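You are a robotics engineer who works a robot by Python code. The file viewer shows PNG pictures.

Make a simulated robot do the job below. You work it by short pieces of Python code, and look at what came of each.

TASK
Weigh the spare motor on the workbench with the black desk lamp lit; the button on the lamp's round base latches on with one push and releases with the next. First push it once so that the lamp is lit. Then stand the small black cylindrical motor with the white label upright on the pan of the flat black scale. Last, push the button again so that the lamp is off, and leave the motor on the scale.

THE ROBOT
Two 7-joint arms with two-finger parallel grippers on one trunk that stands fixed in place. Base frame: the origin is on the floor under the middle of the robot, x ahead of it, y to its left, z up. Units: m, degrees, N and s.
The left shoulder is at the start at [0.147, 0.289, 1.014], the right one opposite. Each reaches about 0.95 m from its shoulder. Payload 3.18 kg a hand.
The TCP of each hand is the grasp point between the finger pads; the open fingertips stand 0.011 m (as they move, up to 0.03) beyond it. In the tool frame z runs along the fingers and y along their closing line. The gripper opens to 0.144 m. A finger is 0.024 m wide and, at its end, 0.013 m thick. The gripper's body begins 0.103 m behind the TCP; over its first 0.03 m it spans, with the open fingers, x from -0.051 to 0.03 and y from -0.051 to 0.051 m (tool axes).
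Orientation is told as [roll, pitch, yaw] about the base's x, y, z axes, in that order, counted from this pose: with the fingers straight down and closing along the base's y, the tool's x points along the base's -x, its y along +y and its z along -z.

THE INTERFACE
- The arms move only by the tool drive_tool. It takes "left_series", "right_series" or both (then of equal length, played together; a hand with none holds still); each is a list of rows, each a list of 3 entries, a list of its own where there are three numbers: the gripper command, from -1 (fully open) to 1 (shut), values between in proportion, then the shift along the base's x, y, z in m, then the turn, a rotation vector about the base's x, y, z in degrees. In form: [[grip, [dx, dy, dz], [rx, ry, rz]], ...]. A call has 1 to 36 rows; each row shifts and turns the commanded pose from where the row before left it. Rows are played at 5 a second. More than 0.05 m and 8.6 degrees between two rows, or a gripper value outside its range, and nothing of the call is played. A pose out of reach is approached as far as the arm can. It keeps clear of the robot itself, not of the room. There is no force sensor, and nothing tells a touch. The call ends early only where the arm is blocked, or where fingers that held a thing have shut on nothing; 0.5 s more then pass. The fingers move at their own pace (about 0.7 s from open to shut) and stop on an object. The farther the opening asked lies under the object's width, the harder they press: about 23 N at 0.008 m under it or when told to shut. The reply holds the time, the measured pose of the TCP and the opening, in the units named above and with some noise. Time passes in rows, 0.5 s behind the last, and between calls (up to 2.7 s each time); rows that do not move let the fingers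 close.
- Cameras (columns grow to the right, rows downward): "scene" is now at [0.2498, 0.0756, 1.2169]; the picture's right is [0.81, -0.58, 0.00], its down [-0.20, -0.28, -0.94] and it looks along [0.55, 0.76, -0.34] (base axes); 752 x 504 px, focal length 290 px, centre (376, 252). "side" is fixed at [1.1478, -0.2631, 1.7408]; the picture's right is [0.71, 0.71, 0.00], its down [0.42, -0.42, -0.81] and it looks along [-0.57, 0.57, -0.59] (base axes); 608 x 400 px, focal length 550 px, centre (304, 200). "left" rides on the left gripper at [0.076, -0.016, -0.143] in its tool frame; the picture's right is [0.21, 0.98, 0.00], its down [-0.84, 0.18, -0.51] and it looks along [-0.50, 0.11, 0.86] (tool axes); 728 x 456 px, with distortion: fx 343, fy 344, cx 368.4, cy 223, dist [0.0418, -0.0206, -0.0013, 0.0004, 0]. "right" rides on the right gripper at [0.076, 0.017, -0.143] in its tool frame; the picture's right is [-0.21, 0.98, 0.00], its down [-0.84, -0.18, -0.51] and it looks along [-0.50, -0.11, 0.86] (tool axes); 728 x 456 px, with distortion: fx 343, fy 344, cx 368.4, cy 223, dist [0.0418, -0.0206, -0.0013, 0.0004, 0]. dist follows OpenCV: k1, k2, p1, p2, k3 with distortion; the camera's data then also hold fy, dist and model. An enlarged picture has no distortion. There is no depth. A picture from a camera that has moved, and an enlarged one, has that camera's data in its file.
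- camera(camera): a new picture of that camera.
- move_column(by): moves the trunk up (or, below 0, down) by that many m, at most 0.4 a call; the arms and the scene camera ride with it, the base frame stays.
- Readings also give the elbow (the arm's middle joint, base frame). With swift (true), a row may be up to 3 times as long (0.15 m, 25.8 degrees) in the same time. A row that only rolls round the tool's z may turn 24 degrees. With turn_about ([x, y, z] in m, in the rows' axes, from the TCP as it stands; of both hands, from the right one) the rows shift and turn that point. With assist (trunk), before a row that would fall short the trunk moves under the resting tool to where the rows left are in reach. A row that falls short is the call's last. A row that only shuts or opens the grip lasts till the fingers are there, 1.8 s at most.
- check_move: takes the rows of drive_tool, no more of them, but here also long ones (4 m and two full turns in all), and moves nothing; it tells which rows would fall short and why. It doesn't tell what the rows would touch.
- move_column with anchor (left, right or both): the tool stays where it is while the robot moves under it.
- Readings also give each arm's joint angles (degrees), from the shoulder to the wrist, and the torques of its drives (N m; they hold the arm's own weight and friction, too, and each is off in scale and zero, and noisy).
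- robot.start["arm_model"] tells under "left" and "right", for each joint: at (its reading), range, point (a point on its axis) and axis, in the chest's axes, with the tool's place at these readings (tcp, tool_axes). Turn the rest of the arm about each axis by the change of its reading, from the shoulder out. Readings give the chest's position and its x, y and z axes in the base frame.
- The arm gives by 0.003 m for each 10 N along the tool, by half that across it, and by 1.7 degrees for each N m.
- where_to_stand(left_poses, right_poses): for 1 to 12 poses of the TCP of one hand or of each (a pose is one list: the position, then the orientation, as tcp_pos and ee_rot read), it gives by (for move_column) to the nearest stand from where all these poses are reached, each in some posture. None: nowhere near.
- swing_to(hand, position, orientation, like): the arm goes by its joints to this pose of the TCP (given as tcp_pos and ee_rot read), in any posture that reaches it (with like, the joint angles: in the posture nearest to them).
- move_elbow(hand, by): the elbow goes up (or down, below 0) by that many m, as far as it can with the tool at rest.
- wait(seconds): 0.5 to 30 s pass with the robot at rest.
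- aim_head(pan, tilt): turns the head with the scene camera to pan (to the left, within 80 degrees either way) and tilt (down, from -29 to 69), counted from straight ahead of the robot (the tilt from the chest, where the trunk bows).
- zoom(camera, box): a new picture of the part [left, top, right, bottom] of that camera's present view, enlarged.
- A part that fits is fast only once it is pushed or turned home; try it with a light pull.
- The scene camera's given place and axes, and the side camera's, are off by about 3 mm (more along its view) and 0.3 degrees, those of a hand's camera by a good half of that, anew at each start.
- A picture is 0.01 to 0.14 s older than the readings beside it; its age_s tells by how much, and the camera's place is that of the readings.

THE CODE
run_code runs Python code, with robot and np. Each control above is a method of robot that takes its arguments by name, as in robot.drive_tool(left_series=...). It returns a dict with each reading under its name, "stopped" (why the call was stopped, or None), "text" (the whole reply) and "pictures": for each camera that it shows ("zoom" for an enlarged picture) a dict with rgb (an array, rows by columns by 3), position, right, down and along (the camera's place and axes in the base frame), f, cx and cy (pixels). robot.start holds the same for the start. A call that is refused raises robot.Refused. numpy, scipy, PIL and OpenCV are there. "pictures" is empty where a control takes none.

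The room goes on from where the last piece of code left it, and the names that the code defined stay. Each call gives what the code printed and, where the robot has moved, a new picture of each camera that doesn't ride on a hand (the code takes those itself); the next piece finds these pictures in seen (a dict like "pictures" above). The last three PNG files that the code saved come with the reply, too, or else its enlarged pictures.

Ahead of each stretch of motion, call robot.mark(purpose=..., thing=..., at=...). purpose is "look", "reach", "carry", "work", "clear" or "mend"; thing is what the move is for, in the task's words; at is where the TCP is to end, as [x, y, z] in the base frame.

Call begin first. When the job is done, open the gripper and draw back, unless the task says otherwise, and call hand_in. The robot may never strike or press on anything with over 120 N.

Request:
begin()

```text
The code runs in /workdir/runs/start0.
t: 0.0
left_tcp_pos: [0.4307, 0.472, 1.192]
left_ee_rot: [0.0, -0.1, 0.1]
left_opening: 0.1442
left_joint angles: [39.8, 146.7, 7.5, 88.2, -83.3, 136.2, 134.4]
left_joint torques: [5.9, 13.04, 4.29, -5.77, -0.2, -0.1, 0.12]
left_elbow: [0.1176, 0.4868, 1.3218]
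right_tcp_pos: [0.4159, 0.0637, 1.1349]
right_ee_rot: [0.1, 0.0, 0.1]
right_opening: 0.1436
right_joint angles: [165.1, 0.0, -80.2, 79.9, -91.7, 131.0, -137.5]
right_joint torques: [15.22, 6.62, 6.54, -5.77, 0.04, -0.08, 0.07]
right_elbow: [0.3945, -0.2584, 1.2825]
trunk travel left (down, up): [-0.103, 0.267]
chest position: [0.1294, 0.0004, 1.0229]
chest axes: [[0.8801, 0.0002, -0.4749], [-0.0002, 1.0, 0.0], [0.4749, 0.0001, 0.8801]]
head pan, tilt: [54.2, 20.1]
at 0 s; pictures: scene, side
```

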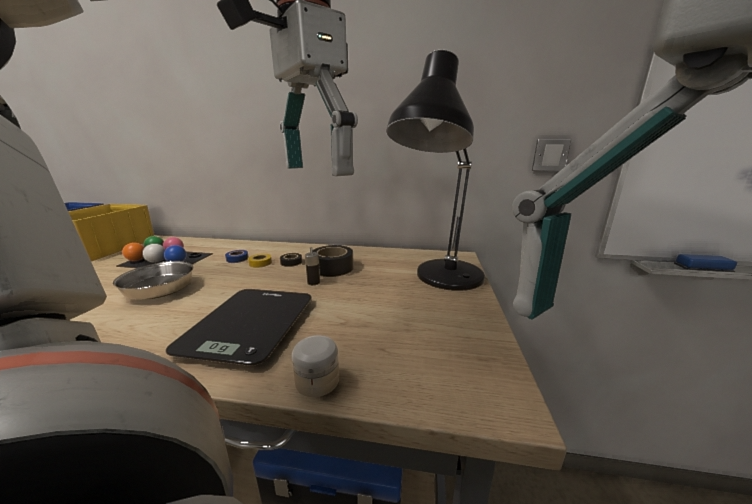

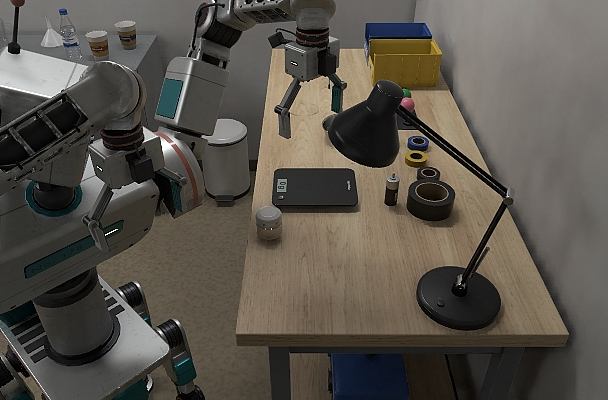

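```python
import pprint
from PIL import Image
st=robot.start
print(st.keys())
for k,v in st['pictures'].items():
    print(k,{a:b for a,b in v.items() if a!='rgb'})
pprint.pprint(st['arm_model'])
z1=robot.zoom(camera='scene',box=[400,225,510,300])
z2=robot.zoom(camera='side',box=[400,245,520,340])
z3=robot.zoom(camera='side',box=[355,155,465,230])
print(z1['text'])
print({a:b for a,b in z1['pictures']['zoom'].items() if a!='rgb'}, z1['pictures']['zoom']['rgb'].shape)
```

```text
dict_keys(['stopped', 'text', 't', 'left_tcp_pos', 'left_ee_rot', 'left_opening', 'left_joint angles', 'left_joint torques', 'left_elbow', 'right_tcp_pos', 'right_ee_rot', 'right_opening', 'right_joint angles', 'right_joint torques', 'right_elbow', 'trunk travel left (down, up)', 'chest position', 'chest axes', 'head pan, tilt', 'pictures', 'arm_model'])
scene {'position': array([0.2498, 0.0756, 1.2169]), 'right': array([ 0.8116, -0.5843,  0.    ]), 'down': array([-0.2003, -0.2783, -0.9394]), 'along': array([ 0.5488,  0.7624, -0.3429]), 'f': 290.5, 'cx': 376.0, 'cy': 252.0, 'age_s': 0.036}
right {'position': array([0.3374, 0.0787, 1.2788]), 'right': array([0.2088, 0.978 , 0.0019]), 'down': array([ 0.8423, -0.1808,  0.5077]), 'along': array([ 0.4969, -0.1044, -0.8615]), 'f': 343.0, 'cx': 368.4, 'cy': 223.0, 'fy': 344.0, 'dist': array([ 0.0418, -0.0206, -0.0013,  0.0004,  0.    ]), 'model': 'radial', 'age_s': 0.046}
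left {'position': array([0.3551, 0.4549, 1.3361]), 'right': array([-2.111e-01,  9.775e-01, -1.000e-04]), 'down': array([0.8424, 0.1819, 0.5072]), 'along': array([ 0.4957,  0.107 , -0.8618]), 'f': 343.0, 'cx': 368.4, 'cy': 223.0, 'fy': 344.0, 'dist': array([ 0.0418, -0.0206, -0.0013,  0.0004,  0.    ]), 'model': 'radial', 'age_s': 0.041}
side {'position': array([ 1.1478, -0.2631,  1.7408]), 'right': array([0.7056, 0.7086, 0.    ]), 'down': array([ 0.4193, -0.4175, -0.8062]), 'along': array([-0.5712,  0.5689, -0.5917]), 'f': 549.5, 'cx': 304.0, 'cy': 200.0, 'age_s': 0.096}
{'left': {'at': [39.78, 146.67, 7.53, 88.23, -83.29, 136.24, 134.44],
          'axis': [[0.0, -1.0, 0.0],
                   [0.7685, 0.0, 0.6398],
                   [0.5346, -0.5494, -0.6421],
                   [0.4493, 0.8283, -0.3347],
                   [-0.6989, 0.0925, -0.7092],
                   [-0.7827, 0.6053, 0.145],
                   [-0.4756, 0.0006, 0.8796]],
          'point': [[0.02, 0.2156, 0.0],
                    [0.02, 0.2886, 0.0],
                    [-0.0384, 0.3486, 0.0701],
                    [-0.1522, 0.4851, 0.2553],
                    [-0.0945, 0.4925, 0.351],
                    [0.0652, 0.4713, 0.513],
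                    [0.0914, 0.4713, 0.4646]],
          'range': [[-66.0, 170.0],
                    [-23.0, 147.0],
                    [-147.0, 147.0],
                    [2.0, 144.0],
                    [-164.0, 164.0],
                    [-164.0, 164.0],
                    [-172.0, 172.0]],
          'slides': [False, False, False, False, False, False, False],
          'tcp': [0.1846, 0.4712, 0.2922],
          'tool_axes': [[-0.8796, -0.0021, -0.4756],
                        [-0.0015, 1.0, -0.0015],
                        [0.4756, -0.0006, -0.8796]]},
 'right': {'at': [165.08, -0.03, -80.24, 79.85, -91.72, 130.96, -137.5],
           'axis': [[0.0, -1.0, 0.0],
                    [0.9663, 0.0, -0.2574],
                    [0.2574, 0.0005, 0.9663],
                    [-0.9523, -0.1695, 0.2538],
                    [-0.116, 0.9702, 0.2127],
                    [-0.2776, 0.6395, -0.7169],
                    [0.4742, 0.001, -0.8804]],
           'point': [[0.02, -0.2156, 0.0],
                     [0.02, -0.2886, 0.0],
                     [0.0481, -0.2885, 0.1055],
                     [0.1086, -0.2576, 0.3531],
                     [0.1049, -0.1587, 0.4055],
                     [0.0784, 0.063, 0.4541],
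                     [0.1045, 0.063, 0.4056]],
           'range': [[-66.0, 170.0],
                     [-23.0, 147.0],
                     [-147.0, 147.0],
                     [2.0, 144.0],
                     [-164.0, 164.0],
                     [-164.0, 164.0],
                     [-172.0, 172.0]],
           'slides': [False, False, False, False, False, False, False],
           'tcp': [0.1975, 0.0632, 0.2331],
           'tool_axes': [[-0.8804, 0.001, -0.4742],
                         [0.0004, 1.0, 0.0013],
                         [0.4742, 0.001, -0.8804]]}}
6.72 times; it has an f, cx and cy of its own
{'position': array([0.2498, 0.0756, 1.2169]), 'right': array([ 0.8116, -0.5843,  0.    ]), 'down': array([-0.2003, -0.2783, -0.9394]), 'along': array([ 0.5488,  0.7624, -0.3429]), 'f': 1951.9, 'cx': -154.9, 'cy': 181.4, 'age_s': 0.036} (504, 752, 3)
at 0 s; pictures: 002_zoom.png, 003_zoom.png, 004_zoom.png
```

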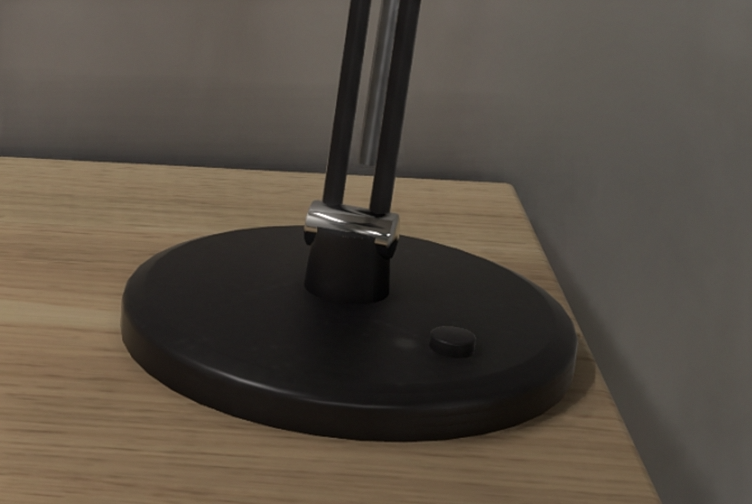

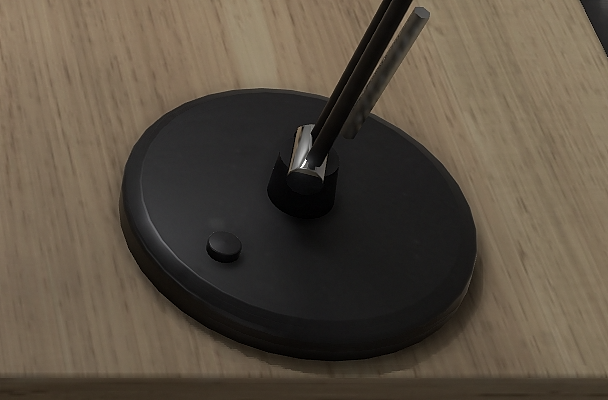

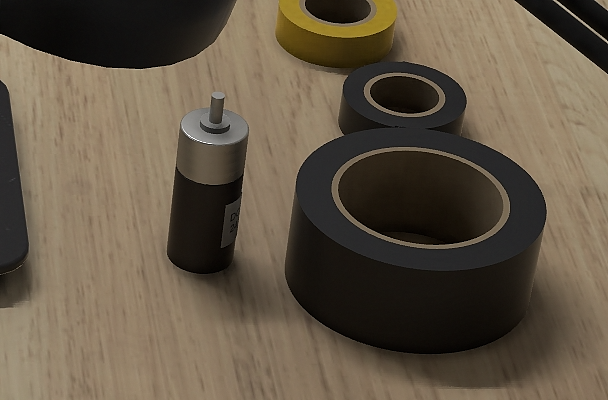

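```python
Z={}
Z['sc_base']=z1['pictures']['zoom'];Z['sd_base']=z2['pictures']['zoom'];Z['sd_mot']=z3['pictures']['zoom']
def zm(cam,box):
    return robot.zoom(camera=cam,box=box)['pictures']['zoom']
Z['sc_mot']=zm('scene',[270,232,366,296])
Z['sc_scale']=zm('scene',[155,270,335,390])
Z['sd_scale']=zm('side',[250,150,385,240])
```

```text
at 0 s; pictures: 005_zoom.png, 006_zoom.png, 007_zoom.png
```

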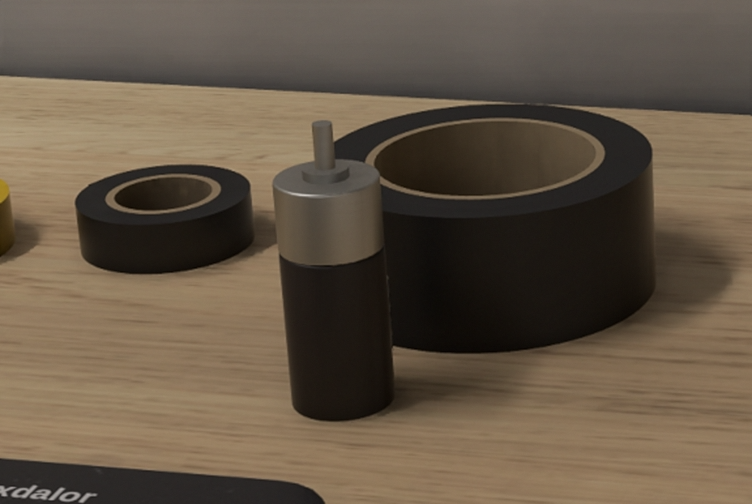

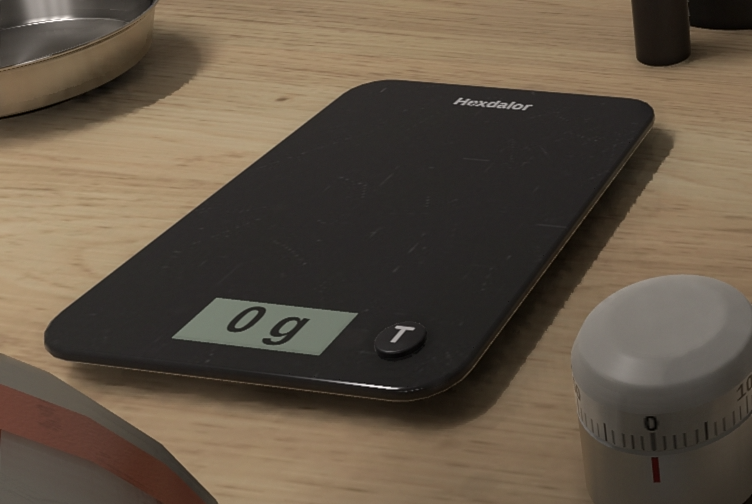

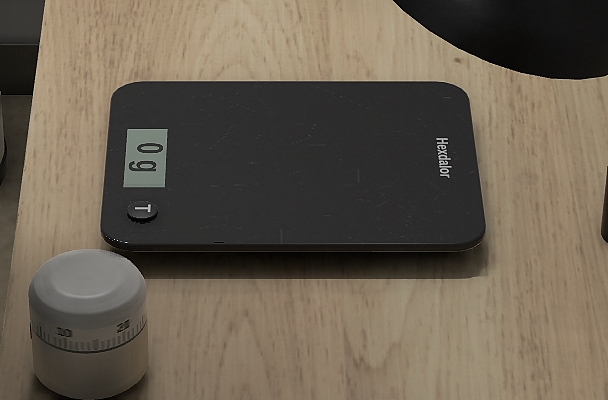

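```python
L0=robot.camera(camera='left')['pictures']['left'];R0=robot.camera(camera='right')['pictures']['right']
Image.fromarray(L0['rgb']).save('l.png');Image.fromarray(R0['rgb']).save('r.png')
```

```text
at 0 s; pictures: l.png, r.png
```

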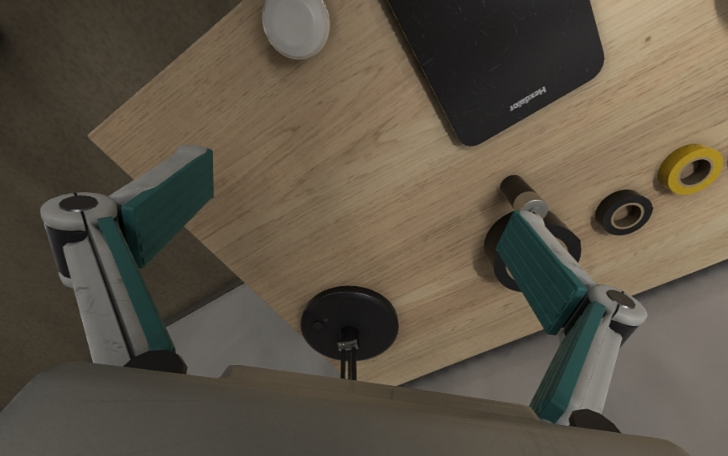

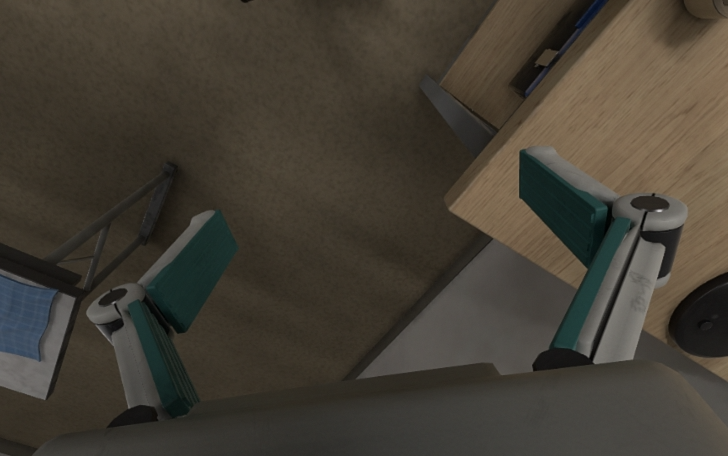

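```python
import cv2
def ray(P,uv):
    u,v=uv
    if 'dist' in P and P.get('dist') is not None:
        K=np.array([[P['f'],0,P['cx']],[0,P.get('fy',P['f']),P['cy']],[0,0,1]])
        x,y=cv2.undistortPoints(np.array([[[u,v]]],float),K,np.array(P['dist'],float))[0,0]
    else:
        x=(u-P['cx'])/P['f'];y=(v-P['cy'])/P.get('fy',P['f'])
    d=P['right']*x+P['down']*y+P['along']
    return np.array(P['position']),d/np.linalg.norm(d)
def tri(*obs):
    A=np.zeros((3,3));b=np.zeros(3);rs=[ray(P,uv) for P,uv in obs]
    for o,d in rs:
        M=np.eye(3)-np.outer(d,d);A+=M;b+=M@o
    p=np.linalg.solve(A,b)
    return p.round(4),[round(float(np.linalg.norm(np.cross(p-o,d))),4) for o,d in rs]
def onz(P,uv,z):
    o,d=ray(P,uv);return (o+d*(z-o[2])/d[2]).round(4)
def proj(P,p):
    q=np.array(p)-P['position'];c=np.array([q@P['right'],q@P['down'],q@P['along']])
    if 'dist' in P and P.get('dist') is not None:
        K=np.array([[P['f'],0,P['cx']],[0,P.get('fy',P['f']),P['cy']],[0,0,1]])
        return cv2.projectPoints(c[None],np.zeros(3),np.zeros(3),K,np.array(P['dist'],float))[0][0,0]
    return np.array([P['cx']+P['f']*c[0]/c[2],P['cy']+P.get('fy',P['f'])*c[1]/c[2]])
S0=st['pictures']['scene'];D0=st['pictures']['side']
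print('button',tri((Z['sc_base'],(453,335)),(Z['sd_base'],(223,243))))
print('shaft top',tri((Z['sc_mot'],(322,123)),(Z['sd_mot'],(217.5,94))))
print('motor top',tri((Z['sc_mot'],(326,178)),(Z['sd_mot'],(215,127))))
print('T',tri((Z['sc_scale'],(400,334)),(Z['sd_scale'],(142,209))))
print('disp',tri((Z['sc_scale'],(172,338)),(Z['sd_scale'],(127,129))),tri((Z['sc_scale'],(358,313)),(Z['sd_scale'],(164.5,187))),tri((Z['sc_scale'],(216,298)),(Z['sd_scale'],(167.5,129))),tri((Z['sc_scale'],(319,355)),(Z['sd_scale'],(123.5,187))))
print('logo',tri((Z['sc_scale'],(493,104)),(Z['sd_scale'],(443,158))))
print('corner',tri((S0,(565,451)),(D0,(236,334)),(L0,(88,135))))
print('corner2',tri((S0,(476,252)),(D0,(569,336))))
print('shade top',tri((S0,(442,53)),(D0,(390,87))))
print('elbow lamp',tri((S0,(464,165)),(D0,(509,199))))
Z['l_base']=zm('left',[290,275,410,365]);Z['l_mot']=zm('left',[470,160,600,260]);Z['r_base']=zm('right',[640,270,728,365])
```

```text
button (array([0.8001, 0.4677, 0.9258]), [0.0012, 0.0012])
shaft top (array([0.5031, 0.6908, 0.9932]), [0.0015, 0.0015])
motor top (array([0.5034, 0.6914, 0.975 ]), [0.0012, 0.0012])
T (array([0.3086, 0.4902, 0.922 ]), [0.0013, 0.0013])
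disp (array([0.2396, 0.5422, 0.9188]), [0.0015, 0.0015]) (array([0.2992, 0.5166, 0.9191]), [0.0015, 0.0015]) (array([0.2562, 0.5598, 0.9184]), [0.0015, 0.0015]) (array([0.2822, 0.5   , 0.9188]), [0.0016, 0.0016])
logo (array([0.3934, 0.6534, 0.9192]), [0.0012, 0.0012])
corner (array([0.5542, 0.1386, 0.9005]), [0.0026, 0.0027, 0.0018])
corner2 (array([1.013 , 0.5931, 0.9011]), [0.0004, 0.0004])
shade top (array([0.642 , 0.4438, 1.3499]), [0.0024, 0.0024])
elbow lamp (array([0.8491, 0.5432, 1.1723]), [0.0018, 0.0018])
at 0 s; pictures: 010_zoom.png, 011_zoom.png, 012_zoom.png
```

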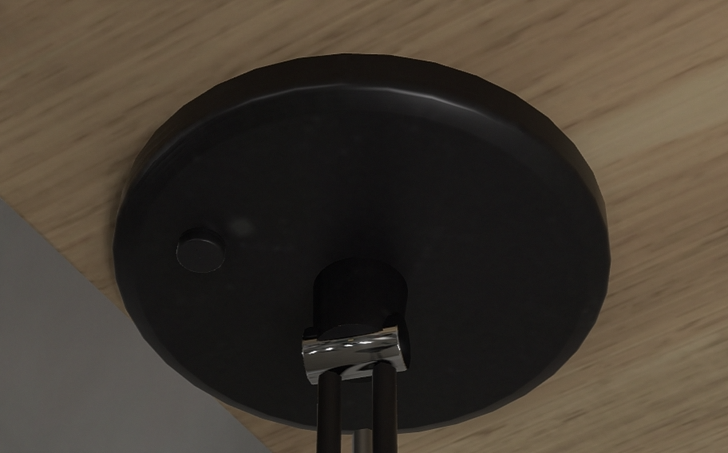

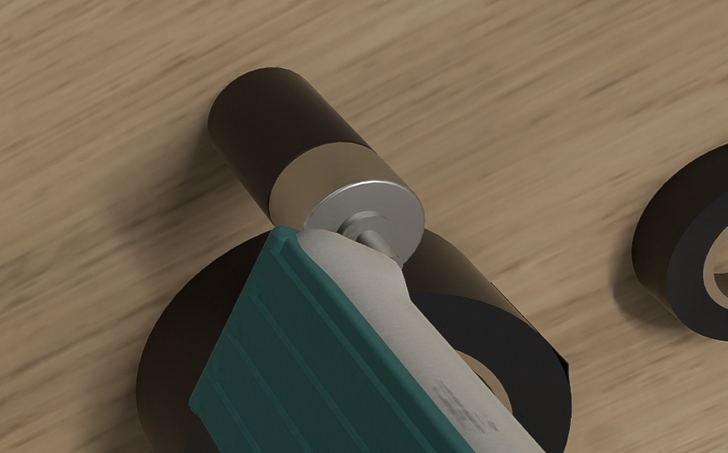

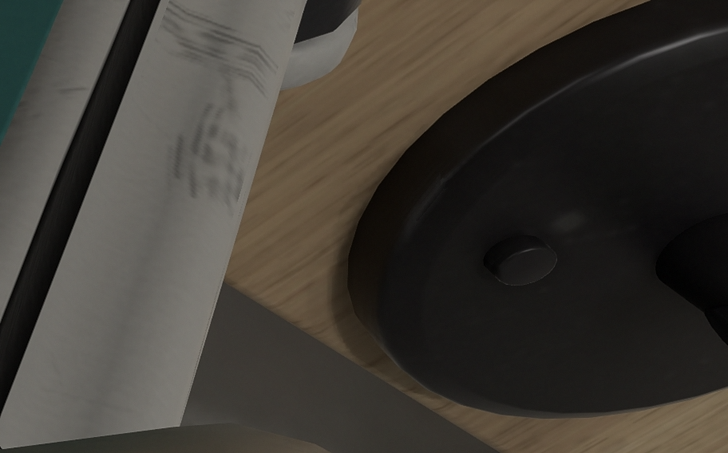

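```python
ob=[(Z['sc_base'],(453,335)),(Z['sd_base'],(223,243)),(Z['l_base'],(199.5,255.5)),(Z['r_base'],(526.5,266.5))]
print('button',tri(*ob), tri(*ob[2:]),tri(*ob[1:]))
print('motor top',tri((Z['sc_mot'],(326,178)),(Z['sd_mot'],(215,127)),(Z['l_mot'],(363,229))))
print('motor base',onz(Z['sc_mot'],(343,402),0.9),onz(Z['sd_mot'],(201,255),0.9))
for nm,P,a,b,p in [('mot',Z['sc_mot'],(273,183),(380,174),[0.5034,0.6914,0.975]),('but',Z['sd_base'],(206,243),(241,243),[0.8001, 0.4677, 0.9258])]:
    print(nm,np.linalg.norm(onz(P,a,p[2])-onz(P,b,p[2])))
print('tape top',tri((Z['sc_mot'],(486,157)),(Z['sd_mot'],(420,197))))
print('tape edge',onz(Z['sd_mot'],(295,188),0.948),onz(Z['sd_mot'],(547,208),0.948))
print('stem pivot',tri((Z['sc_base'],(353,222)),(Z['sd_base'],(309,157)),(Z['l_base'],(355,355))))
Z['sc_shade']=zm('scene',[350,35,550,185]);Z['sd_shade']=zm('side',[300,65,540,225])
```

```text
button (array([0.801 , 0.4654, 0.928 ]), [0.0032, 0.0014, 0.0009, 0.0024]) (array([0.8016, 0.4644, 0.9291]), [0.001, 0.001]) (array([0.8014, 0.4646, 0.9297]), [0.0009, 0.0012, 0.001])
motor top (array([0.5039, 0.6893, 0.9757]), [0.0013, 0.002, 0.0014])
motor base [0.5023 0.6883 0.9   ] [0.5019 0.6944 0.9   ]
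mot 0.03169873814523217
but 0.016617159805454057
tape top (array([0.5844, 0.7453, 0.9487]), [0.0013, 0.0013])
tape edge [0.5372 0.7129 0.948 ] [0.6294 0.7827 0.948 ]
stem pivot (array([0.8082, 0.5207, 0.9514]), [0.0022, 0.0013, 0.002])
at 0 s; pictures: 013_zoom.png, 014_zoom.png
```

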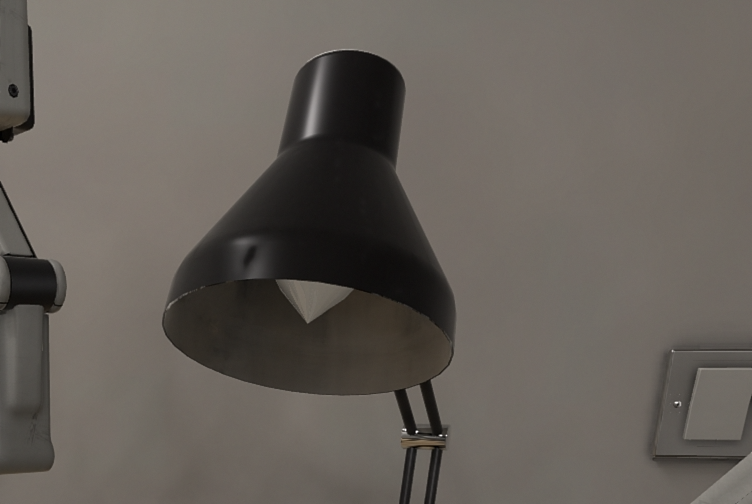

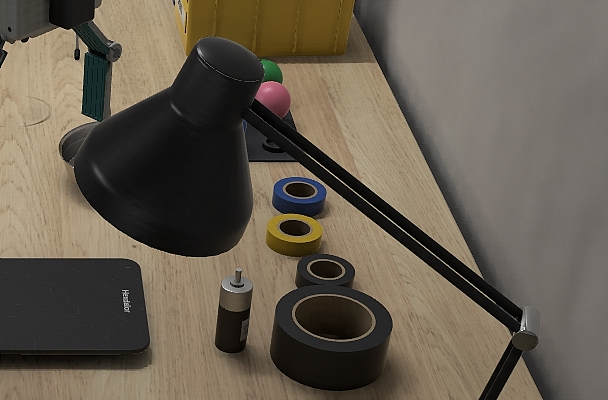

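```python
from scipy.optimize import least_squares
from scipy.spatial.transform import Rotation as Rot
top,_=tri((Z['sc_shade'],(351,68)),(Z['sd_shade'],(230,58)));print(top,_)
print('elb',tri((Z['sc_shade'],(424,437)),(Z['sd_shade'],(527,328))))
rim_sc=[(163,323),(172,301),(210,284),(270,279),(340,286),(400,304),(440,329),(452,350),(430,378),(380,393),(320,394),(250,384),(190,360)]
rim_sd=[(76,180),(95,209),(130,238),(170,253),(210,255),(238,244)]
def circ(x,n=180):
    c=x[:3];a=np.array([x[3],x[4],1]);a/=np.linalg.norm(a);e1=np.cross(a,[0,1,0]);e1/=np.linalg.norm(e1);e2=np.cross(a,e1)
    t=np.linspace(0,2*np.pi,n)
    return c+x[5]*(np.outer(np.cos(t),e1)+np.outer(np.sin(t),e2)),a
def res(x):
    pts,a=circ(x,720);r=[]
    for P,l in [(Z['sc_shade'],rim_sc),(Z['sd_shade'],rim_sd)]:
        for uv in l:
            o,d=ray(P,uv);r.append(np.linalg.norm(np.cross(pts-o,d),axis=1).min())
    return r
s=least_squares(res,[0.6,0.42,1.22,0.3,0.15,0.07]);print(s.x,s.cost)
rimx=s.x
print((top-s.x[:3])/np.linalg.norm(top-s.x[:3]),circ(s.x)[1])
print('timer',tri((S0,(315,347)),(D0,(268,212))))
for uv in [(112,82),(470,82),(487,247),(99,247)]: print(onz(Z['sd_scale'],uv,0.919))
for uv in [(462,150),(610,68)]: print(onz(L0,uv,0.919))
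print('table', [onz(D0,uv,0.9) for uv in [(236,334),(272,49),(569,336),(440,75)]])
```

```text
[0.6432 0.4438 1.3476] [0.0019, 0.0019]
elb (array([0.8483, 0.5437, 1.1744]), [0.0009, 0.0009])
[0.60503233 0.42832126 1.22957779 0.33468401 0.17108024 0.0668544 ] 4.065278803613984e-06
[0.30533545 0.12382753 0.94415942] [0.31328421 0.16014132 0.9360597 ]
timer (array([0.3727, 0.3899, 0.9624]), [0.0022, 0.0022])
[0.1934 0.5725 0.919 ]
[0.3493 0.729  0.919 ]
[0.4673 0.607  0.919 ]
[0.3137 0.4528 0.919 ]
[0.4674 0.5987 0.919 ]
[0.347  0.7244 0.919 ]
table [array([0.5545, 0.1416, 0.9   ]), array([-0.5047,  1.196 ,  0.9   ]), array([1.0127, 0.5948, 0.9   ]), array([0.1348, 1.4651, 0.9   ])]
at 0 s; pictures: none, as the robot has not moved
```

```python
AM=st['arm_model']['left']
R0t=np.diag([-1.,1,-1])
def rpy2R(e): return Rot.from_euler('xyz',e,degrees=True).as_matrix()@R0t
def R2rpy(R): return Rot.from_matrix(R@R0t).as_euler('xyz',degrees=True)
CH=(np.array(st['chest position']),np.array(st['chest axes']).T)
def fk(q,ch=None):
    cp,cR=ch or CH
    R=np.eye(3);t=np.zeros(3);pts=[]
    for i in range(7):
        a=np.array(AM['axis'][i]);a/=np.linalg.norm(a);p=np.array(AM['point'][i])
        pts.append(R@p+t)
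        Ri=Rot.from_rotvec(a*np.radians(q[i]-AM['at'][i])).as_matrix()
        t=t+R@(p-Ri@p);R=R@Ri
    tcp=R@np.array(AM['tcp'])+t;Rt=R@np.array(AM['tool_axes']).T
    return cp+cR@tcp,cR@Rt,np.array([cp+cR@p for p in pts])
q0=np.array(st['left_joint angles'])
print(fk(q0))
for tilt,az in [(45,30),(50,20),(55,30),(40,45),(30,70)]:
    pose=[0.78,0.455,0.96,0,-tilt,az]
    print(tilt,az,robot.where_to_stand(left_poses=[pose])['text'], '|', robot.where_to_stand(right_poses=[pose])['text'])
Ra=rpy2R([0,-50,30]);rv=Rot.from_matrix(Ra@rpy2R([0,0,0]).T).as_rotvec(degrees=True)
r=robot.check_move(left_series=[[1,[0.17,-0.03,-0.2],list(rv)],[1,[0.18,0.015,-0.02],[0,0,0]]])
print(r)
```

```text
(array([0.43059854, 0.47195893, 1.19263212]), array([[-9.99997180e-01, -2.03525481e-03,  1.78722164e-03],
       [-2.12520332e-03,  1.00000011e+00,  3.09894811e-04],
       [-1.78911813e-03,  2.93278405e-04, -9.99997301e-01]]), array([[0.14695888, 0.216004  , 1.013402  ],
       [0.14694428, 0.289004  , 1.013402  ],
       [0.12878749, 0.34895154, 1.10285562],
       [0.11647027, 0.4853482 , 1.3199512 ],
       [0.21266439, 0.49282892, 1.37682494],
       [0.43013816, 0.47183051, 1.44366092],
       [0.43026299, 0.4718806 , 1.38862182]]))
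45 30 by: 0.0 | by: None
50 20 by: 0.0 | by: None
55 30 by: 0.0 | by: None
40 45 by: 0.0 | by: None
30 70 by: -0.1 | by: None
{'stopped': None, 'text': 'left hand would fall short: row 1, 2 (row 1: joint 5, 7 at its end (1 is at the shoulder); short by 0.091 m and 20.0 degrees; another posture of the arm reaches the last pose; with assist the robot looks for a place from which the rows are in reach)', 'left hand would fall short': 'row 1, 2 (row 1: joint 5, 7 at its end (1 is at the shoulder); short by 0.091 m and 20.0 degrees; another posture of the arm reaches the last pose; with assist the robot looks for a place from which the rows are in reach)', 'pictures': {}}
at 0 s; pictures: scene, side
```

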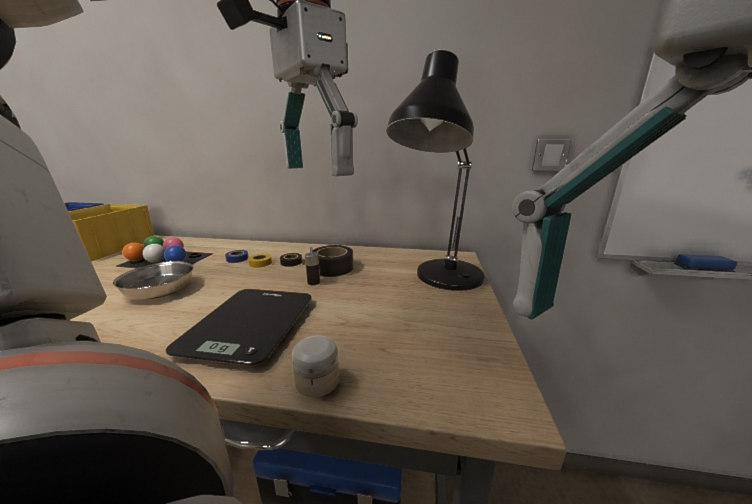

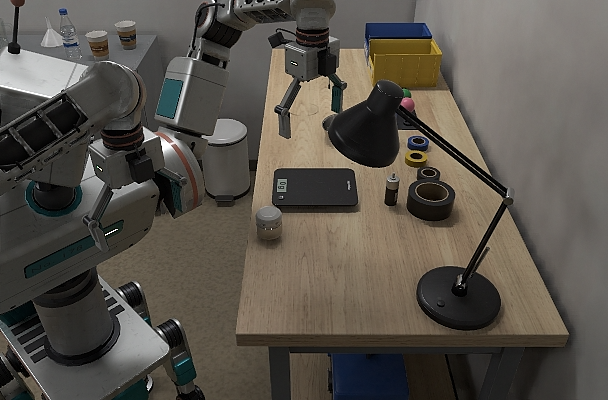

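```python
Z['sd_arm']=zm('side',[140,0,370,155]);Z['sd_rarm']=zm('side',[0,50,300,260]);Z['sc_grip']=zm('scene',[170,0,440,185])
```

```text
at 0 s; pictures: 027_zoom.png, 028_zoom.png, 029_zoom.png
```

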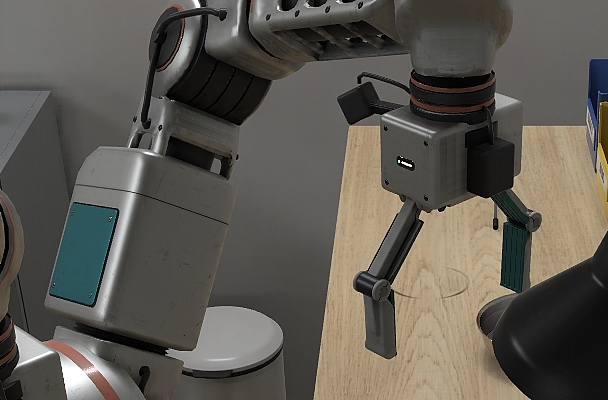

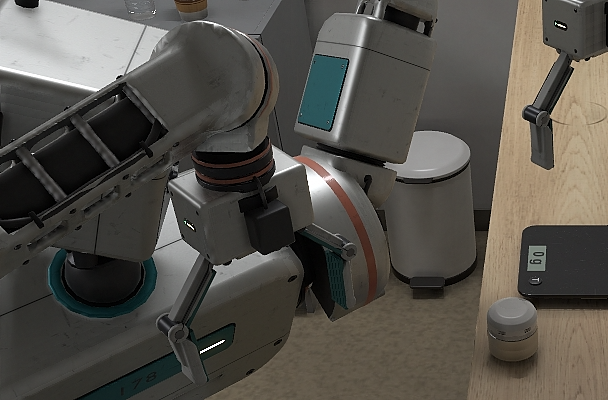

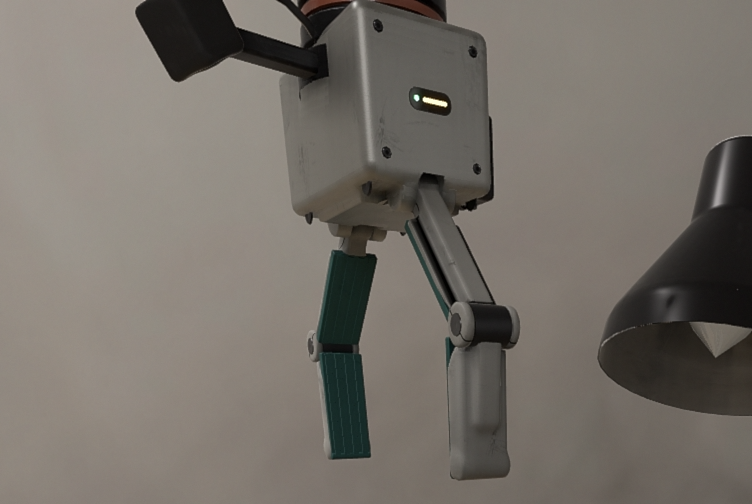

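```python
RNG=np.array(AM['range']);AX=np.array(AM['axis']);AX/=np.linalg.norm(AX,axis=1)[:,None];PT=np.array(AM['point']);AT=np.array(AM['at'])
TA=Rot.from_matrix(np.array(AM['tool_axes']).T).as_matrix()
KK=[np.array([[0,-a[2],a[1]],[a[2],0,-a[0]],[-a[1],a[0],0]]) for a in AX];KK2=[k@k for k in KK];I3=np.eye(3)
def fk(q,ch=None):
    cp,cR=ch or CH
    R=cR.copy();t=cp.copy();pts=[];axs=[]
    for i in range(7):
        pts.append(R@PT[i]+t);axs.append(R@AX[i]);th=np.radians(q[i]-AT[i])
        Ri=I3+np.sin(th)*KK[i]+(1-np.cos(th))*KK2[i]
        t=t+R@(PT[i]-Ri@PT[i]);R=R@Ri
    return R@np.array(AM['tcp'])+t,R@TA,np.array(pts),np.array(axs)
def ik(p,R,q,it=60,elz=None,lim=False):
    q=np.array(q,float)
    for k in range(it):
        t,Rt,pts,axs=fk(q)
        e=np.r_[p-t,0.3*Rot.from_matrix(R@Rt.T).as_rotvec()]
        J=np.vstack([np.cross(axs,t-pts).T,0.3*axs.T])
        if elz is not None:
            je=np.cross(axs,pts[3]-pts)[:,2];je[3:]=0
            J=np.vstack([J,je]);e=np.r_[e,elz-pts[3][2]]
        if np.linalg.norm(e)<1e-4:break
        dq=np.degrees(J.T@np.linalg.solve(J@J.T+1e-4*np.eye(len(e)),e))
        m=np.abs(dq).max()
        if m>15:dq*=15/m
        q+=dq
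        if lim:q=np.clip(q,RNG[:,0],RNG[:,1])
    return q,np.linalg.norm(e)
# obstacles as point clouds
rim,sa=circ(rimx,36);rc=rimx[:3]
shade=np.vstack([rc+sa*h+(rim-rc)*r/rimx[5] for h,r in [(0,.068),(0,.04),(0,.01),(.02,.066),(.04,.053),(.06,.04),(.08,.03),(.1,.029),(.125,.028)]])
def seg(a,b,n=20): return np.linspace(a,b,n)
stem=np.vstack([seg([.808,.521,.92],[.808,.521,.951],4),seg([.808,.521,.951],[.848,.544,1.174]),seg([.848,.544,1.174],[.66,.452,1.32])])
def spheres(q):
    t,R,pts,axs=fk(q);S=[]
    for p in seg(pts[1],pts[3],6):S.append((*p,.075))
    for p in seg(pts[3],pts[4],3):S.append((*p,.06))
    for p in seg(pts[4],pts[5],6):S.append((*p,.055))
    S.append((*pts[5],.065))
    for loc,r in [((0,0,-.2),.045),((-.01,0,-.145),.07),((0.078,-.016,-.148),.028),((0,0,-.07),.03)]:
        S.append((*(t+R@np.array(loc)),r))
    return np.array(S)
rh=np.vstack([seg([.416,.064,1.25],[.416,.064,1.39],5),[[.416,.10,1.15]]])
def clear(q):
    S=spheres(q);d=lambda C:(np.linalg.norm(S[:,None,:3]-C[None],axis=2)-S[:,3:4]).min()
    return dict(shade=round(d(shade),3),stem=round(d(stem)-.012,3),table=round((S[3:,2]-S[3:,3]).min()-.9,3),timer=round(d(np.array([[.373,.39,.935]]))-.04,3),rh=round(d(rh)-.07,3),head=round(d(np.array([[.19,0,1.24]]))-.13,3))
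def marg(q): return np.minimum(q-RNG[:,0],RNG[:,1]-q).min()
BT=np.array([0.801,0.465,0.928])
np.set_printoptions(suppress=True,precision=3,linewidth=200,legacy='1.25')
def wrap(q): return (q+180)%360-180
rng=np.random.default_rng(0)
def allik(p,R,elz,n=25):
    sol=[]
    for k in range(n):
        q,e=ik(p,R,rng.uniform(RNG[:,0],RNG[:,1]),elz=elz);q=wrap(q)
        if e<1e-3 and np.minimum(q-RNG[:,0],RNG[:,1]-q)[:4].min()>-5 and not any(np.abs(q-s).max()<2 for s in sol):sol.append(q)
    return sol
for e,p in [([0,-50,30],None),([0,0,35],np.array([.5035,.689,.965])),([0,0,35],np.array([.345,.604,.985]))]:
    R=rpy2R(e)
    if p is None:p=BT-0.03*R[:,2]
    for elz in [1.1,1.2,1.28]:
        for q in allik(p,R,elz,40): print(e,elz,q.round(0),round(marg(q)),fk(q)[2][3],clear(q))
```

```text
[0, -50, 30] 1.1 [ 143.   56. -107.  104. -154.   95. -128.] 10 [0.357 0.575 1.1  ] {'shade': 0.057, 'stem': 0.083, 'table': 0.055, 'timer': 0.064, 'rh': 0.193, 'head': 0.165}
[0, -50, 30] 1.1 [ -37.  124.   73.  104. -154.   95. -128.] 10 [0.357 0.575 1.1  ] {'shade': 0.057, 'stem': 0.083, 'table': 0.055, 'timer': 0.064, 'rh': 0.193, 'head': 0.165}
[0, -50, 30] 1.1 [-37. 124.  73. 104.  83. -95. 109.] 23 [0.357 0.575 1.1  ] {'shade': 0.057, 'stem': 0.083, 'table': 0.055, 'timer': 0.064, 'rh': 0.193, 'head': 0.165}
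[0, -50, 30] 1.1 [ 143.   56. -107.  104.   83.  -95.  109.] 27 [0.357 0.575 1.1  ] {'shade': 0.057, 'stem': 0.083, 'table': 0.055, 'timer': 0.064, 'rh': 0.193, 'head': 0.165}
[0, -50, 30] 1.2 [ 167.   45. -143.  104. -134.   72. -109.] 3 [0.342 0.535 1.2  ] {'shade': 0.045, 'stem': 0.083, 'table': 0.055, 'timer': 0.098, 'rh': 0.193, 'head': 0.165}
[0, -50, 30] 1.2 [ -13.  135.   37.  104. -134.   72. -109.] 12 [0.342 0.535 1.2  ] {'shade': 0.045, 'stem': 0.083, 'table': 0.055, 'timer': 0.098, 'rh': 0.193, 'head': 0.165}
[0, -50, 30] 1.2 [ 167.   45. -143.  104.   86.  -72.  111.] 3 [0.342 0.535 1.2  ] {'shade': 0.045, 'stem': 0.083, 'table': 0.055, 'timer': 0.098, 'rh': 0.193, 'head': 0.165}
[0, -50, 30] 1.2 [-13. 135.  37. 104.  86. -72. 111.] 12 [0.342 0.535 1.2  ] {'shade': 0.045, 'stem': 0.083, 'table': 0.055, 'timer': 0.098, 'rh': 0.193, 'head': 0.165}
[0, -50, 30] 1.28 [172. -18. 151. 104.  86.  10. 121.] -4 [0.376 0.191 1.28 ] {'shade': 0.051, 'stem': 0.083, 'table': 0.055, 'timer': 0.139, 'rh': -0.012, 'head': 0.048}
[0, -50, 30] 1.28 [172. -18. 151. 104. -89. -10. -54.] -4 [0.376 0.191 1.28 ] {'shade': 0.051, 'stem': 0.083, 'table': 0.055, 'timer': 0.139, 'rh': -0.012, 'head': 0.048}
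[0, 0, 35] 1.1 [  18.  102.   28.   81. -135.  141.  157.] 15 [0.19  0.641 1.1  ] {'shade': 0.147, 'stem': 0.224, 'table': 0.09, 'timer': 0.124, 'rh': 0.211, 'head': 0.165}
[0, 0, 35] 1.1 [ 131.    9.   70.   81.  -45. -141.   -4.] 23 [0.492 0.372 1.1  ] {'shade': 0.044, 'stem': 0.159, 'table': 0.09, 'timer': 0.026, 'rh': 0.116, 'head': 0.165}
[0, 0, 35] 1.1 [  18.  102.   28.   81.  154. -141.   86.] 10 [0.19  0.641 1.1  ] {'shade': 0.147, 'stem': 0.224, 'table': 0.09, 'timer': 0.124, 'rh': 0.211, 'head': 0.165}
[0, 0, 35] 1.1 [131.   9.  70.  81.  26. 141.  67.] 23 [0.492 0.372 1.1  ] {'shade': 0.044, 'stem': 0.159, 'table': 0.09, 'timer': 0.026, 'rh': 0.116, 'head': 0.165}
[0, 0, 35] 1.2 [150.   6.  92.  81.  23. 109.  94.] 20 [0.454 0.356 1.2  ] {'shade': 0.004, 'stem': 0.129, 'table': 0.105, 'timer': 0.084, 'rh': 0.099, 'head': 0.152}
[0, 0, 35] 1.2 [ 28. 121.  -6.  81. -93. 109. 169.] 3 [0.178 0.602 1.2  ] {'shade': 0.147, 'stem': 0.224, 'table': 0.105, 'timer': 0.136, 'rh': 0.211, 'head': 0.165}
[0, 0, 35] 1.2 [ 150.    6.   92.   81.  -87. -109.  -16.] 20 [0.454 0.356 1.2  ] {'shade': 0.004, 'stem': 0.129, 'table': 0.105, 'timer': 0.084, 'rh': 0.099, 'head': 0.152}
[0, 0, 35] 1.2 [  28.  121.   -6.   81.  157. -109.   60.] 7 [0.178 0.602 1.2  ] {'shade': 0.147, 'stem': 0.224, 'table': 0.105, 'timer': 0.136, 'rh': 0.211, 'head': 0.165}
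[0, 0, 35] 1.28 [169.  10. 115.  81.   6.  89. 118.] 1 [0.379 0.382 1.28 ] {'shade': 0.06, 'stem': 0.163, 'table': 0.105, 'timer': 0.122, 'rh': 0.133, 'head': 0.146}
[0, 0, 35] 1.28 [ 20. 141. -25.  81. 174. -89.  35.] -10 [0.213 0.53  1.28 ] {'shade': 0.147, 'stem': 0.224, 'table': 0.105, 'timer': 0.141, 'rh': 0.211, 'head': 0.165}
[0, 0, 35] 1.28 [ 20. 141. -25.  81. -58.  89. 163.] 6 [0.213 0.53  1.28 ] {'shade': 0.147, 'stem': 0.224, 'table': 0.105, 'timer': 0.141, 'rh': 0.211, 'head': 0.165}
[0, 0, 35] 1.28 [ 169.   10.  115.   81. -122.  -89.  -10.] 1 [0.379 0.382 1.28 ] {'shade': 0.06, 'stem': 0.163, 'table': 0.105, 'timer': 0.122, 'rh': 0.133, 'head': 0.146}
[0, 0, 35] 1.1 [  91.  115.  -34.  114. -124.  146.  166.] 6 [0.037 0.626 1.1  ] {'shade': 0.182, 'stem': 0.283, 'table': 0.09, 'timer': 0.145, 'rh': 0.211, 'head': 0.165}
[0, 0, 35] 1.1 [130.   3.  59. 114.   7. 146.  31.] 18 [0.499 0.336 1.1  ] {'shade': 0.062, 'stem': 0.185, 'table': 0.09, 'timer': 0.035, 'rh': 0.092, 'head': 0.161}
[0, 0, 35] 1.1 [  91.  115.  -34.  114.  173. -146.  103.] -9 [0.037 0.626 1.1  ] {'shade': 0.182, 'stem': 0.283, 'table': 0.09, 'timer': 0.145, 'rh': 0.211, 'head': 0.165}
[0, 0, 35] 1.1 [ 130.    3.   59.  114.  -56. -146.  -32.] 18 [0.499 0.336 1.1  ] {'shade': 0.062, 'stem': 0.185, 'table': 0.09, 'timer': 0.035, 'rh': 0.092, 'head': 0.161}
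[0, 0, 35] 1.2 [ 71. 132. -32. 114. -93. 114. 176.] -4 [0.011 0.572 1.2  ] {'shade': 0.182, 'stem': 0.283, 'table': 0.125, 'timer': 0.145, 'rh': 0.211, 'head': 0.165}
[0, 0, 35] 1.2 [  71.  132.  -32.  114.  162. -114.   72.] 2 [0.011 0.572 1.2  ] {'shade': 0.182, 'stem': 0.283, 'table': 0.125, 'timer': 0.145, 'rh': 0.211, 'head': 0.165}
[0, 0, 35] 1.2 [ 148.   -5.   74.  114.  -87. -114.  -42.] 18 [0.461 0.289 1.2  ] {'shade': 0.048, 'stem': 0.174, 'table': 0.125, 'timer': 0.094, 'rh': 0.045, 'head': 0.132}
[0, 0, 35] 1.2 [148.  -5.  74. 114.  18. 114.  63.] 18 [0.461 0.289 1.2  ] {'shade': 0.048, 'stem': 0.174, 'table': 0.125, 'timer': 0.094, 'rh': 0.045, 'head': 0.132}
[0, 0, 35] 1.28 [ 165.   -7.   89.  114. -108.  -94.  -39.] 5 [0.396 0.273 1.28 ] {'shade': 0.094, 'stem': 0.205, 'table': 0.125, 'timer': 0.128, 'rh': 0.06, 'head': 0.102}
[0, 0, 35] 1.28 [ 58. 146. -36. 114. -72.  94. 174.] -2 [0.025 0.507 1.28 ] {'shade': 0.182, 'stem': 0.283, 'table': 0.125, 'timer': 0.145, 'rh': 0.211, 'head': 0.165}
[0, 0, 35] 1.28 [165.  -7.  89. 114.  16.  94.  84.] 5 [0.396 0.273 1.28 ] {'shade': 0.094, 'stem': 0.205, 'table': 0.125, 'timer': 0.128, 'rh': 0.06, 'head': 0.102}
[0, 0, 35] 1.28 [ 58. 146. -36. 114. 164. -94.  50.] 0 [0.025 0.507 1.28 ] {'shade': 0.182, 'stem': 0.283, 'table': 0.125, 'timer': 0.145, 'rh': 0.211, 'head': 0.165}
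at 0 s; pictures: none, as the robot has not moved
```

```python
from scipy.interpolate import CubicSpline, PchipInterpolator
def make_path(keys,n=400):
    # keys: rows of (s, x,y,z, roll,pitch,yaw, grip) for the TCP
    K=np.array(keys,float);f=PchipInterpolator(K[:,0],K[:,1:]);return f(np.linspace(K[0,0],K[-1,0],n))
def resample(D,vmax=0.035,wmax=7.8,ramp=2.5):
    P=D[:,:3];Rr=Rot.from_euler('xyz',D[:,3:6],degrees=True)
    c=np.maximum(np.linalg.norm(np.diff(P,axis=0),axis=1)/vmax,np.degrees((Rr[1:]*Rr[:-1].inv()).magnitude())/wmax)+1e-9
    s=np.r_[0,np.cumsum(c)];n=int(np.ceil(s[-1]+ramp))
    tt=np.linspace(0,n,n*20+1);v=np.clip(np.minimum(tt,n-tt)/ramp,0,1);u=np.r_[0,np.cumsum((v[1:]+v[:-1])/2)];u=u[::20]/u[-1]*s[-1]
    return np.array([np.interp(u,s,D[:,j]) for j in range(D.shape[1])]).T
def to_rows(W):
    Rr=Rot.from_euler('xyz',W[:,3:6],degrees=True)
    return [[float(W[i+1,6]),[float(x) for x in W[i+1,:3]-W[i,:3]],[float(x) for x in (Rr[i+1]*Rr[i].inv()).as_rotvec(degrees=True)]] for i in range(len(W)-1)]
def sim(W,q,every=2,elz=None):
    for i,w in enumerate(W):
        q,e=ik(w[:3],rpy2R(w[3:6]),q,lim=True,it=150,elz=None if elz is None else elz[i])
        if i%every==0 or i==len(W)-1:print(i,w[:6],q.round(0),round(e,4),'el',fk(q)[2][3],'wr',fk(q)[2][5],clear(q))
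    return q
TILT=52;YAW=-145
Rp=rpy2R([0,TILT,YAW]);print(Rp)
edge=np.array([-0.010,0,0.029])
hover=BT+[0,0,0.025]-Rp@edge;print(hover)
p0=np.array(st['left_tcp_pos'])
keys=[(0,*p0,0,0,0,-1),(0.35,0.445,0.455,1.10,0,6,-60,0.2),(0.7,0.50,0.49,1.04,0,30,-120,1),(1,0.615,0.48,1.0,0,TILT,YAW,1),(1.3,*hover,0,TILT,YAW,1)]
W=resample(make_path(keys));print(len(W))
qh=sim(W,q0)
print(robot.check_move(left_series=to_rows(W))['text'])
```

```text
[[ 0.504  0.574  0.646]
 [ 0.353 -0.819  0.452]
 [ 0.788  0.    -0.616]]
[0.787 0.455 0.979]
30
0 [0.431 0.472 1.192 0.    0.    0.   ] [ 40. 147.   7.  88. -83. 136. 134.] 0.0 el [0.117 0.486 1.32 ] wr [0.431 0.472 1.443] {'shade': 0.062, 'stem': 0.139, 'table': 0.222, 'timer': 0.145, 'rh': 0.211, 'head': 0.165}
2 [ 0.431  0.468  1.181  0.     0.085 -6.113] [ 40. 145.   9.  91. -83. 135. 132.] 0.0 el [0.116 0.493 1.315] wr [0.431 0.468 1.432] {'shade': 0.055, 'stem': 0.138, 'table': 0.219, 'timer': 0.145, 'rh': 0.211, 'head': 0.165}
4 [  0.433   0.461   1.156   0.      0.925 -20.988] [ 40. 142.  10.  95. -83. 131. 123.] 0.0 el [0.119 0.508 1.304] wr [0.437 0.459 1.407] {'shade': 0.041, 'stem': 0.134, 'table': 0.213, 'timer': 0.145, 'rh': 0.211, 'head': 0.165}
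6 [  0.437   0.457   1.132   0.      2.529 -36.186] [ 39. 140.  12.  99. -84. 129. 113.] 0.0 el [0.126 0.518 1.297] wr [0.446 0.45  1.383] {'shade': 0.025, 'stem': 0.133, 'table': 0.209, 'timer': 0.145, 'rh': 0.211, 'head': 0.165}
8 [  0.442   0.455   1.111   0.      4.644 -51.322] [ 37. 139.  13. 102. -85. 126. 102.] 0.0 el [0.135 0.524 1.293] wr [0.454 0.439 1.361] {'shade': 0.016, 'stem': 0.133, 'table': 0.206, 'timer': 0.145, 'rh': 0.211, 'head': 0.165}
10 [  0.448   0.456   1.093   0.      7.269 -66.373] [ 36. 138.  14. 105. -86. 124.  91.] 0.0 el [0.142 0.527 1.291] wr [0.46  0.427 1.342] {'shade': 0.013, 'stem': 0.125, 'table': 0.205, 'timer': 0.145, 'rh': 0.204, 'head': 0.165}
12 [  0.456   0.464   1.078   0.     11.614 -81.019] [ 34. 138.  15. 108. -89. 121.  80.] 0.0 el [0.148 0.526 1.291] wr [0.464 0.414 1.324] {'shade': 0.015, 'stem': 0.123, 'table': 0.205, 'timer': 0.145, 'rh': 0.195, 'head': 0.165}
14 [  0.468   0.475   1.065   0.     17.208 -95.238] [ 34. 138.  15. 112. -93. 116.  71.] 0.0 el [0.149 0.528 1.29 ] wr [0.461 0.401 1.305] {'shade': 0.023, 'stem': 0.129, 'table': 0.202, 'timer': 0.145, 'rh': 0.19, 'head': 0.165}
16 [   0.483    0.485    1.052    0.      23.762 -109.041] [ 35. 136.  15. 118. -98. 110.  65.] 0.0 el [0.145 0.535 1.283] wr [0.45  0.39  1.282] {'shade': 0.036, 'stem': 0.146, 'table': 0.186, 'timer': 0.145, 'rh': 0.185, 'head': 0.165}
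18 [   0.505    0.49     1.037    0.      31.489 -122.216] [  36.  134.   14.  124. -105.  102.   63.] 0.0 el [0.143 0.548 1.271] wr [0.435 0.379 1.251] {'shade': 0.049, 'stem': 0.17, 'table': 0.167, 'timer': 0.129, 'rh': 0.162, 'head': 0.165}
20 [   0.538    0.488    1.022    0.      41.186 -134.016] [  35.  131.   14.  131. -116.   93.   66.] 0.0 el [0.149 0.559 1.259] wr [0.424 0.369 1.21 ] {'shade': 0.048, 'stem': 0.171, 'table': 0.144, 'timer': 0.102, 'rh': 0.141, 'head': 0.165}
22 [   0.594    0.482    1.005    0.      51.037 -144.087] [  28.  129.   13.  134. -131.   83.   73.] 0.0 el [0.178 0.568 1.247] wr [0.436 0.368 1.163] {'shade': 0.057, 'stem': 0.167, 'table': 0.118, 'timer': 0.089, 'rh': 0.134, 'head': 0.165}
24 [   0.661    0.474    0.992    0.      52.    -145.   ] [  14.  133.   20.  124. -133.   78.   77.] 0.0 el [0.24  0.55  1.252] wr [0.499 0.361 1.146] {'shade': 0.052, 'stem': 0.14, 'table': 0.103, 'timer': 0.125, 'rh': 0.139, 'head': 0.165}
26 [   0.728    0.465    0.983    0.      52.    -145.   ] [   2.  138.   26.  112. -131.   74.   78.] 0.0 el [0.298 0.523 1.25 ] wr [0.566 0.351 1.138] {'shade': 0.037, 'stem': 0.114, 'table': 0.095, 'timer': 0.124, 'rh': 0.158, 'head': 0.165}
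28 [   0.781    0.456    0.979    0.      52.    -145.   ] [  -7.  142.   30.  102. -128.   71.   76.] 0.0 el [0.339 0.499 1.242] wr [0.618 0.343 1.134] {'shade': 0.018, 'stem': 0.09, 'table': 0.091, 'timer': 0.112, 'rh': 0.182, 'head': 0.165}
29 [   0.787    0.455    0.979    0.      52.    -145.   ] [  -7.  143.   30.  101. -128.   70.   76.] 0.0 el [0.345 0.495 1.241] wr [0.625 0.342 1.133] {'shade': 0.017, 'stem': 0.086, 'table': 0.09, 'timer': 0.11, 'rh': 0.185, 'head': 0.165}
every row is in reach
at 0 s; pictures: scene, side
```

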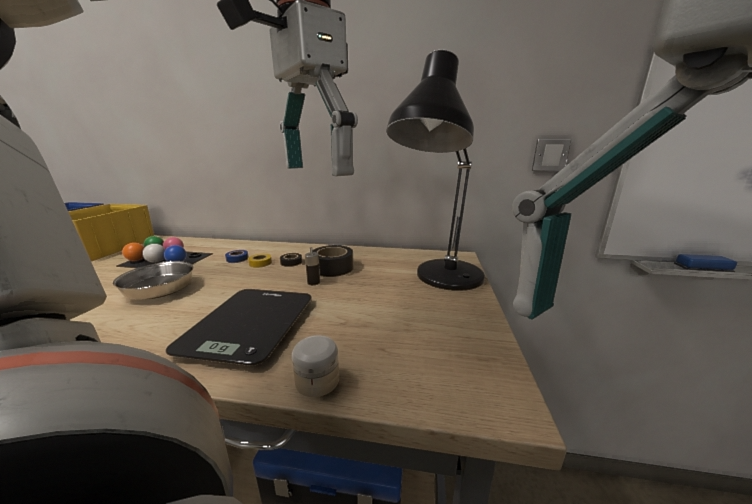

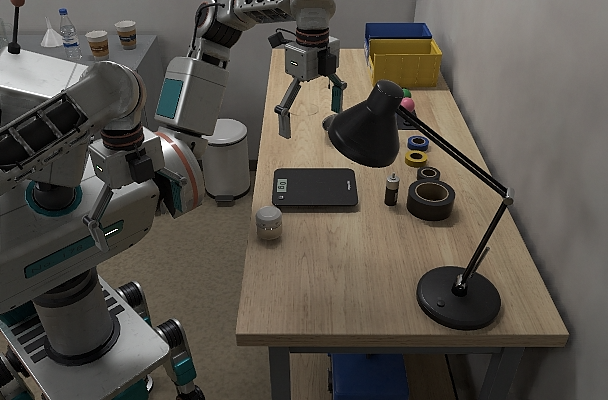

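```python
def overlay(P,S,name,pts=()):
    im=P['rgb'].copy()
    for s in S:
        dep=(s[:3]-P['position'])@P['along']
        if dep<0.05:continue
        uv=proj(P,s[:3]);cv2.circle(im,tuple(int(x) for x in uv),int(P['f']*s[3]/dep),(0,255,0),1)
    for p in pts:
        uv=proj(P,p);cv2.drawMarker(im,tuple(int(round(x)) for x in uv),(255,0,0),cv2.MARKER_CROSS,9,1)
    Image.fromarray(im).save(name)
overlay(Z['sd_arm'],spheres(q0),'a.png')
rw=np.array(st['right_tcp_pos'])+[0,0,0.251];r5=CH[0]+CH[1]@np.array(st['arm_model']['right']['point'][4])
Z['sd_rw']=zm('side',[20,50,230,200])
overlay(Z['sd_rw'],np.array([(*rw,.065)]+[(*p,.055) for p in seg(r5,rw,4)]),'b.png',[rw])
# black box on the -x side
for P,uvs,c in [(Z['sd_arm'],[(487,195),(513,190),(487,150),(513,143)],p0)]:
    for uv in uvs:
        o,d=ray(P,uv)
        print(uv,[ (o+d*(c[1]+y-o[1])/d[1]-c).round(3) for y in (-0.02,0.02)])
overlay(Z['sc_grip'],[],'c.png',[p0+[0.07,-0.02,0.11],p0+[0.07,-0.02,0.15],p0+[0.051,-0.051,0.11],p0+[0.03,-0.051,0.11],p0+[-0.03,-0.051,0.11],p0])
```

```text
(487, 195) [array([ 0.057, -0.02 ,  0.126]), array([0.021, 0.02 , 0.102])]
(513, 190) [array([ 0.083, -0.02 ,  0.137]), array([0.047, 0.02 , 0.114])]
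(487, 150) [array([ 0.056, -0.02 ,  0.16 ]), array([0.019, 0.02 , 0.138])]
(513, 143) [array([ 0.081, -0.02 ,  0.172]), array([0.045, 0.02 , 0.151])]
at 0 s; pictures: a.png, b.png, c.png
```

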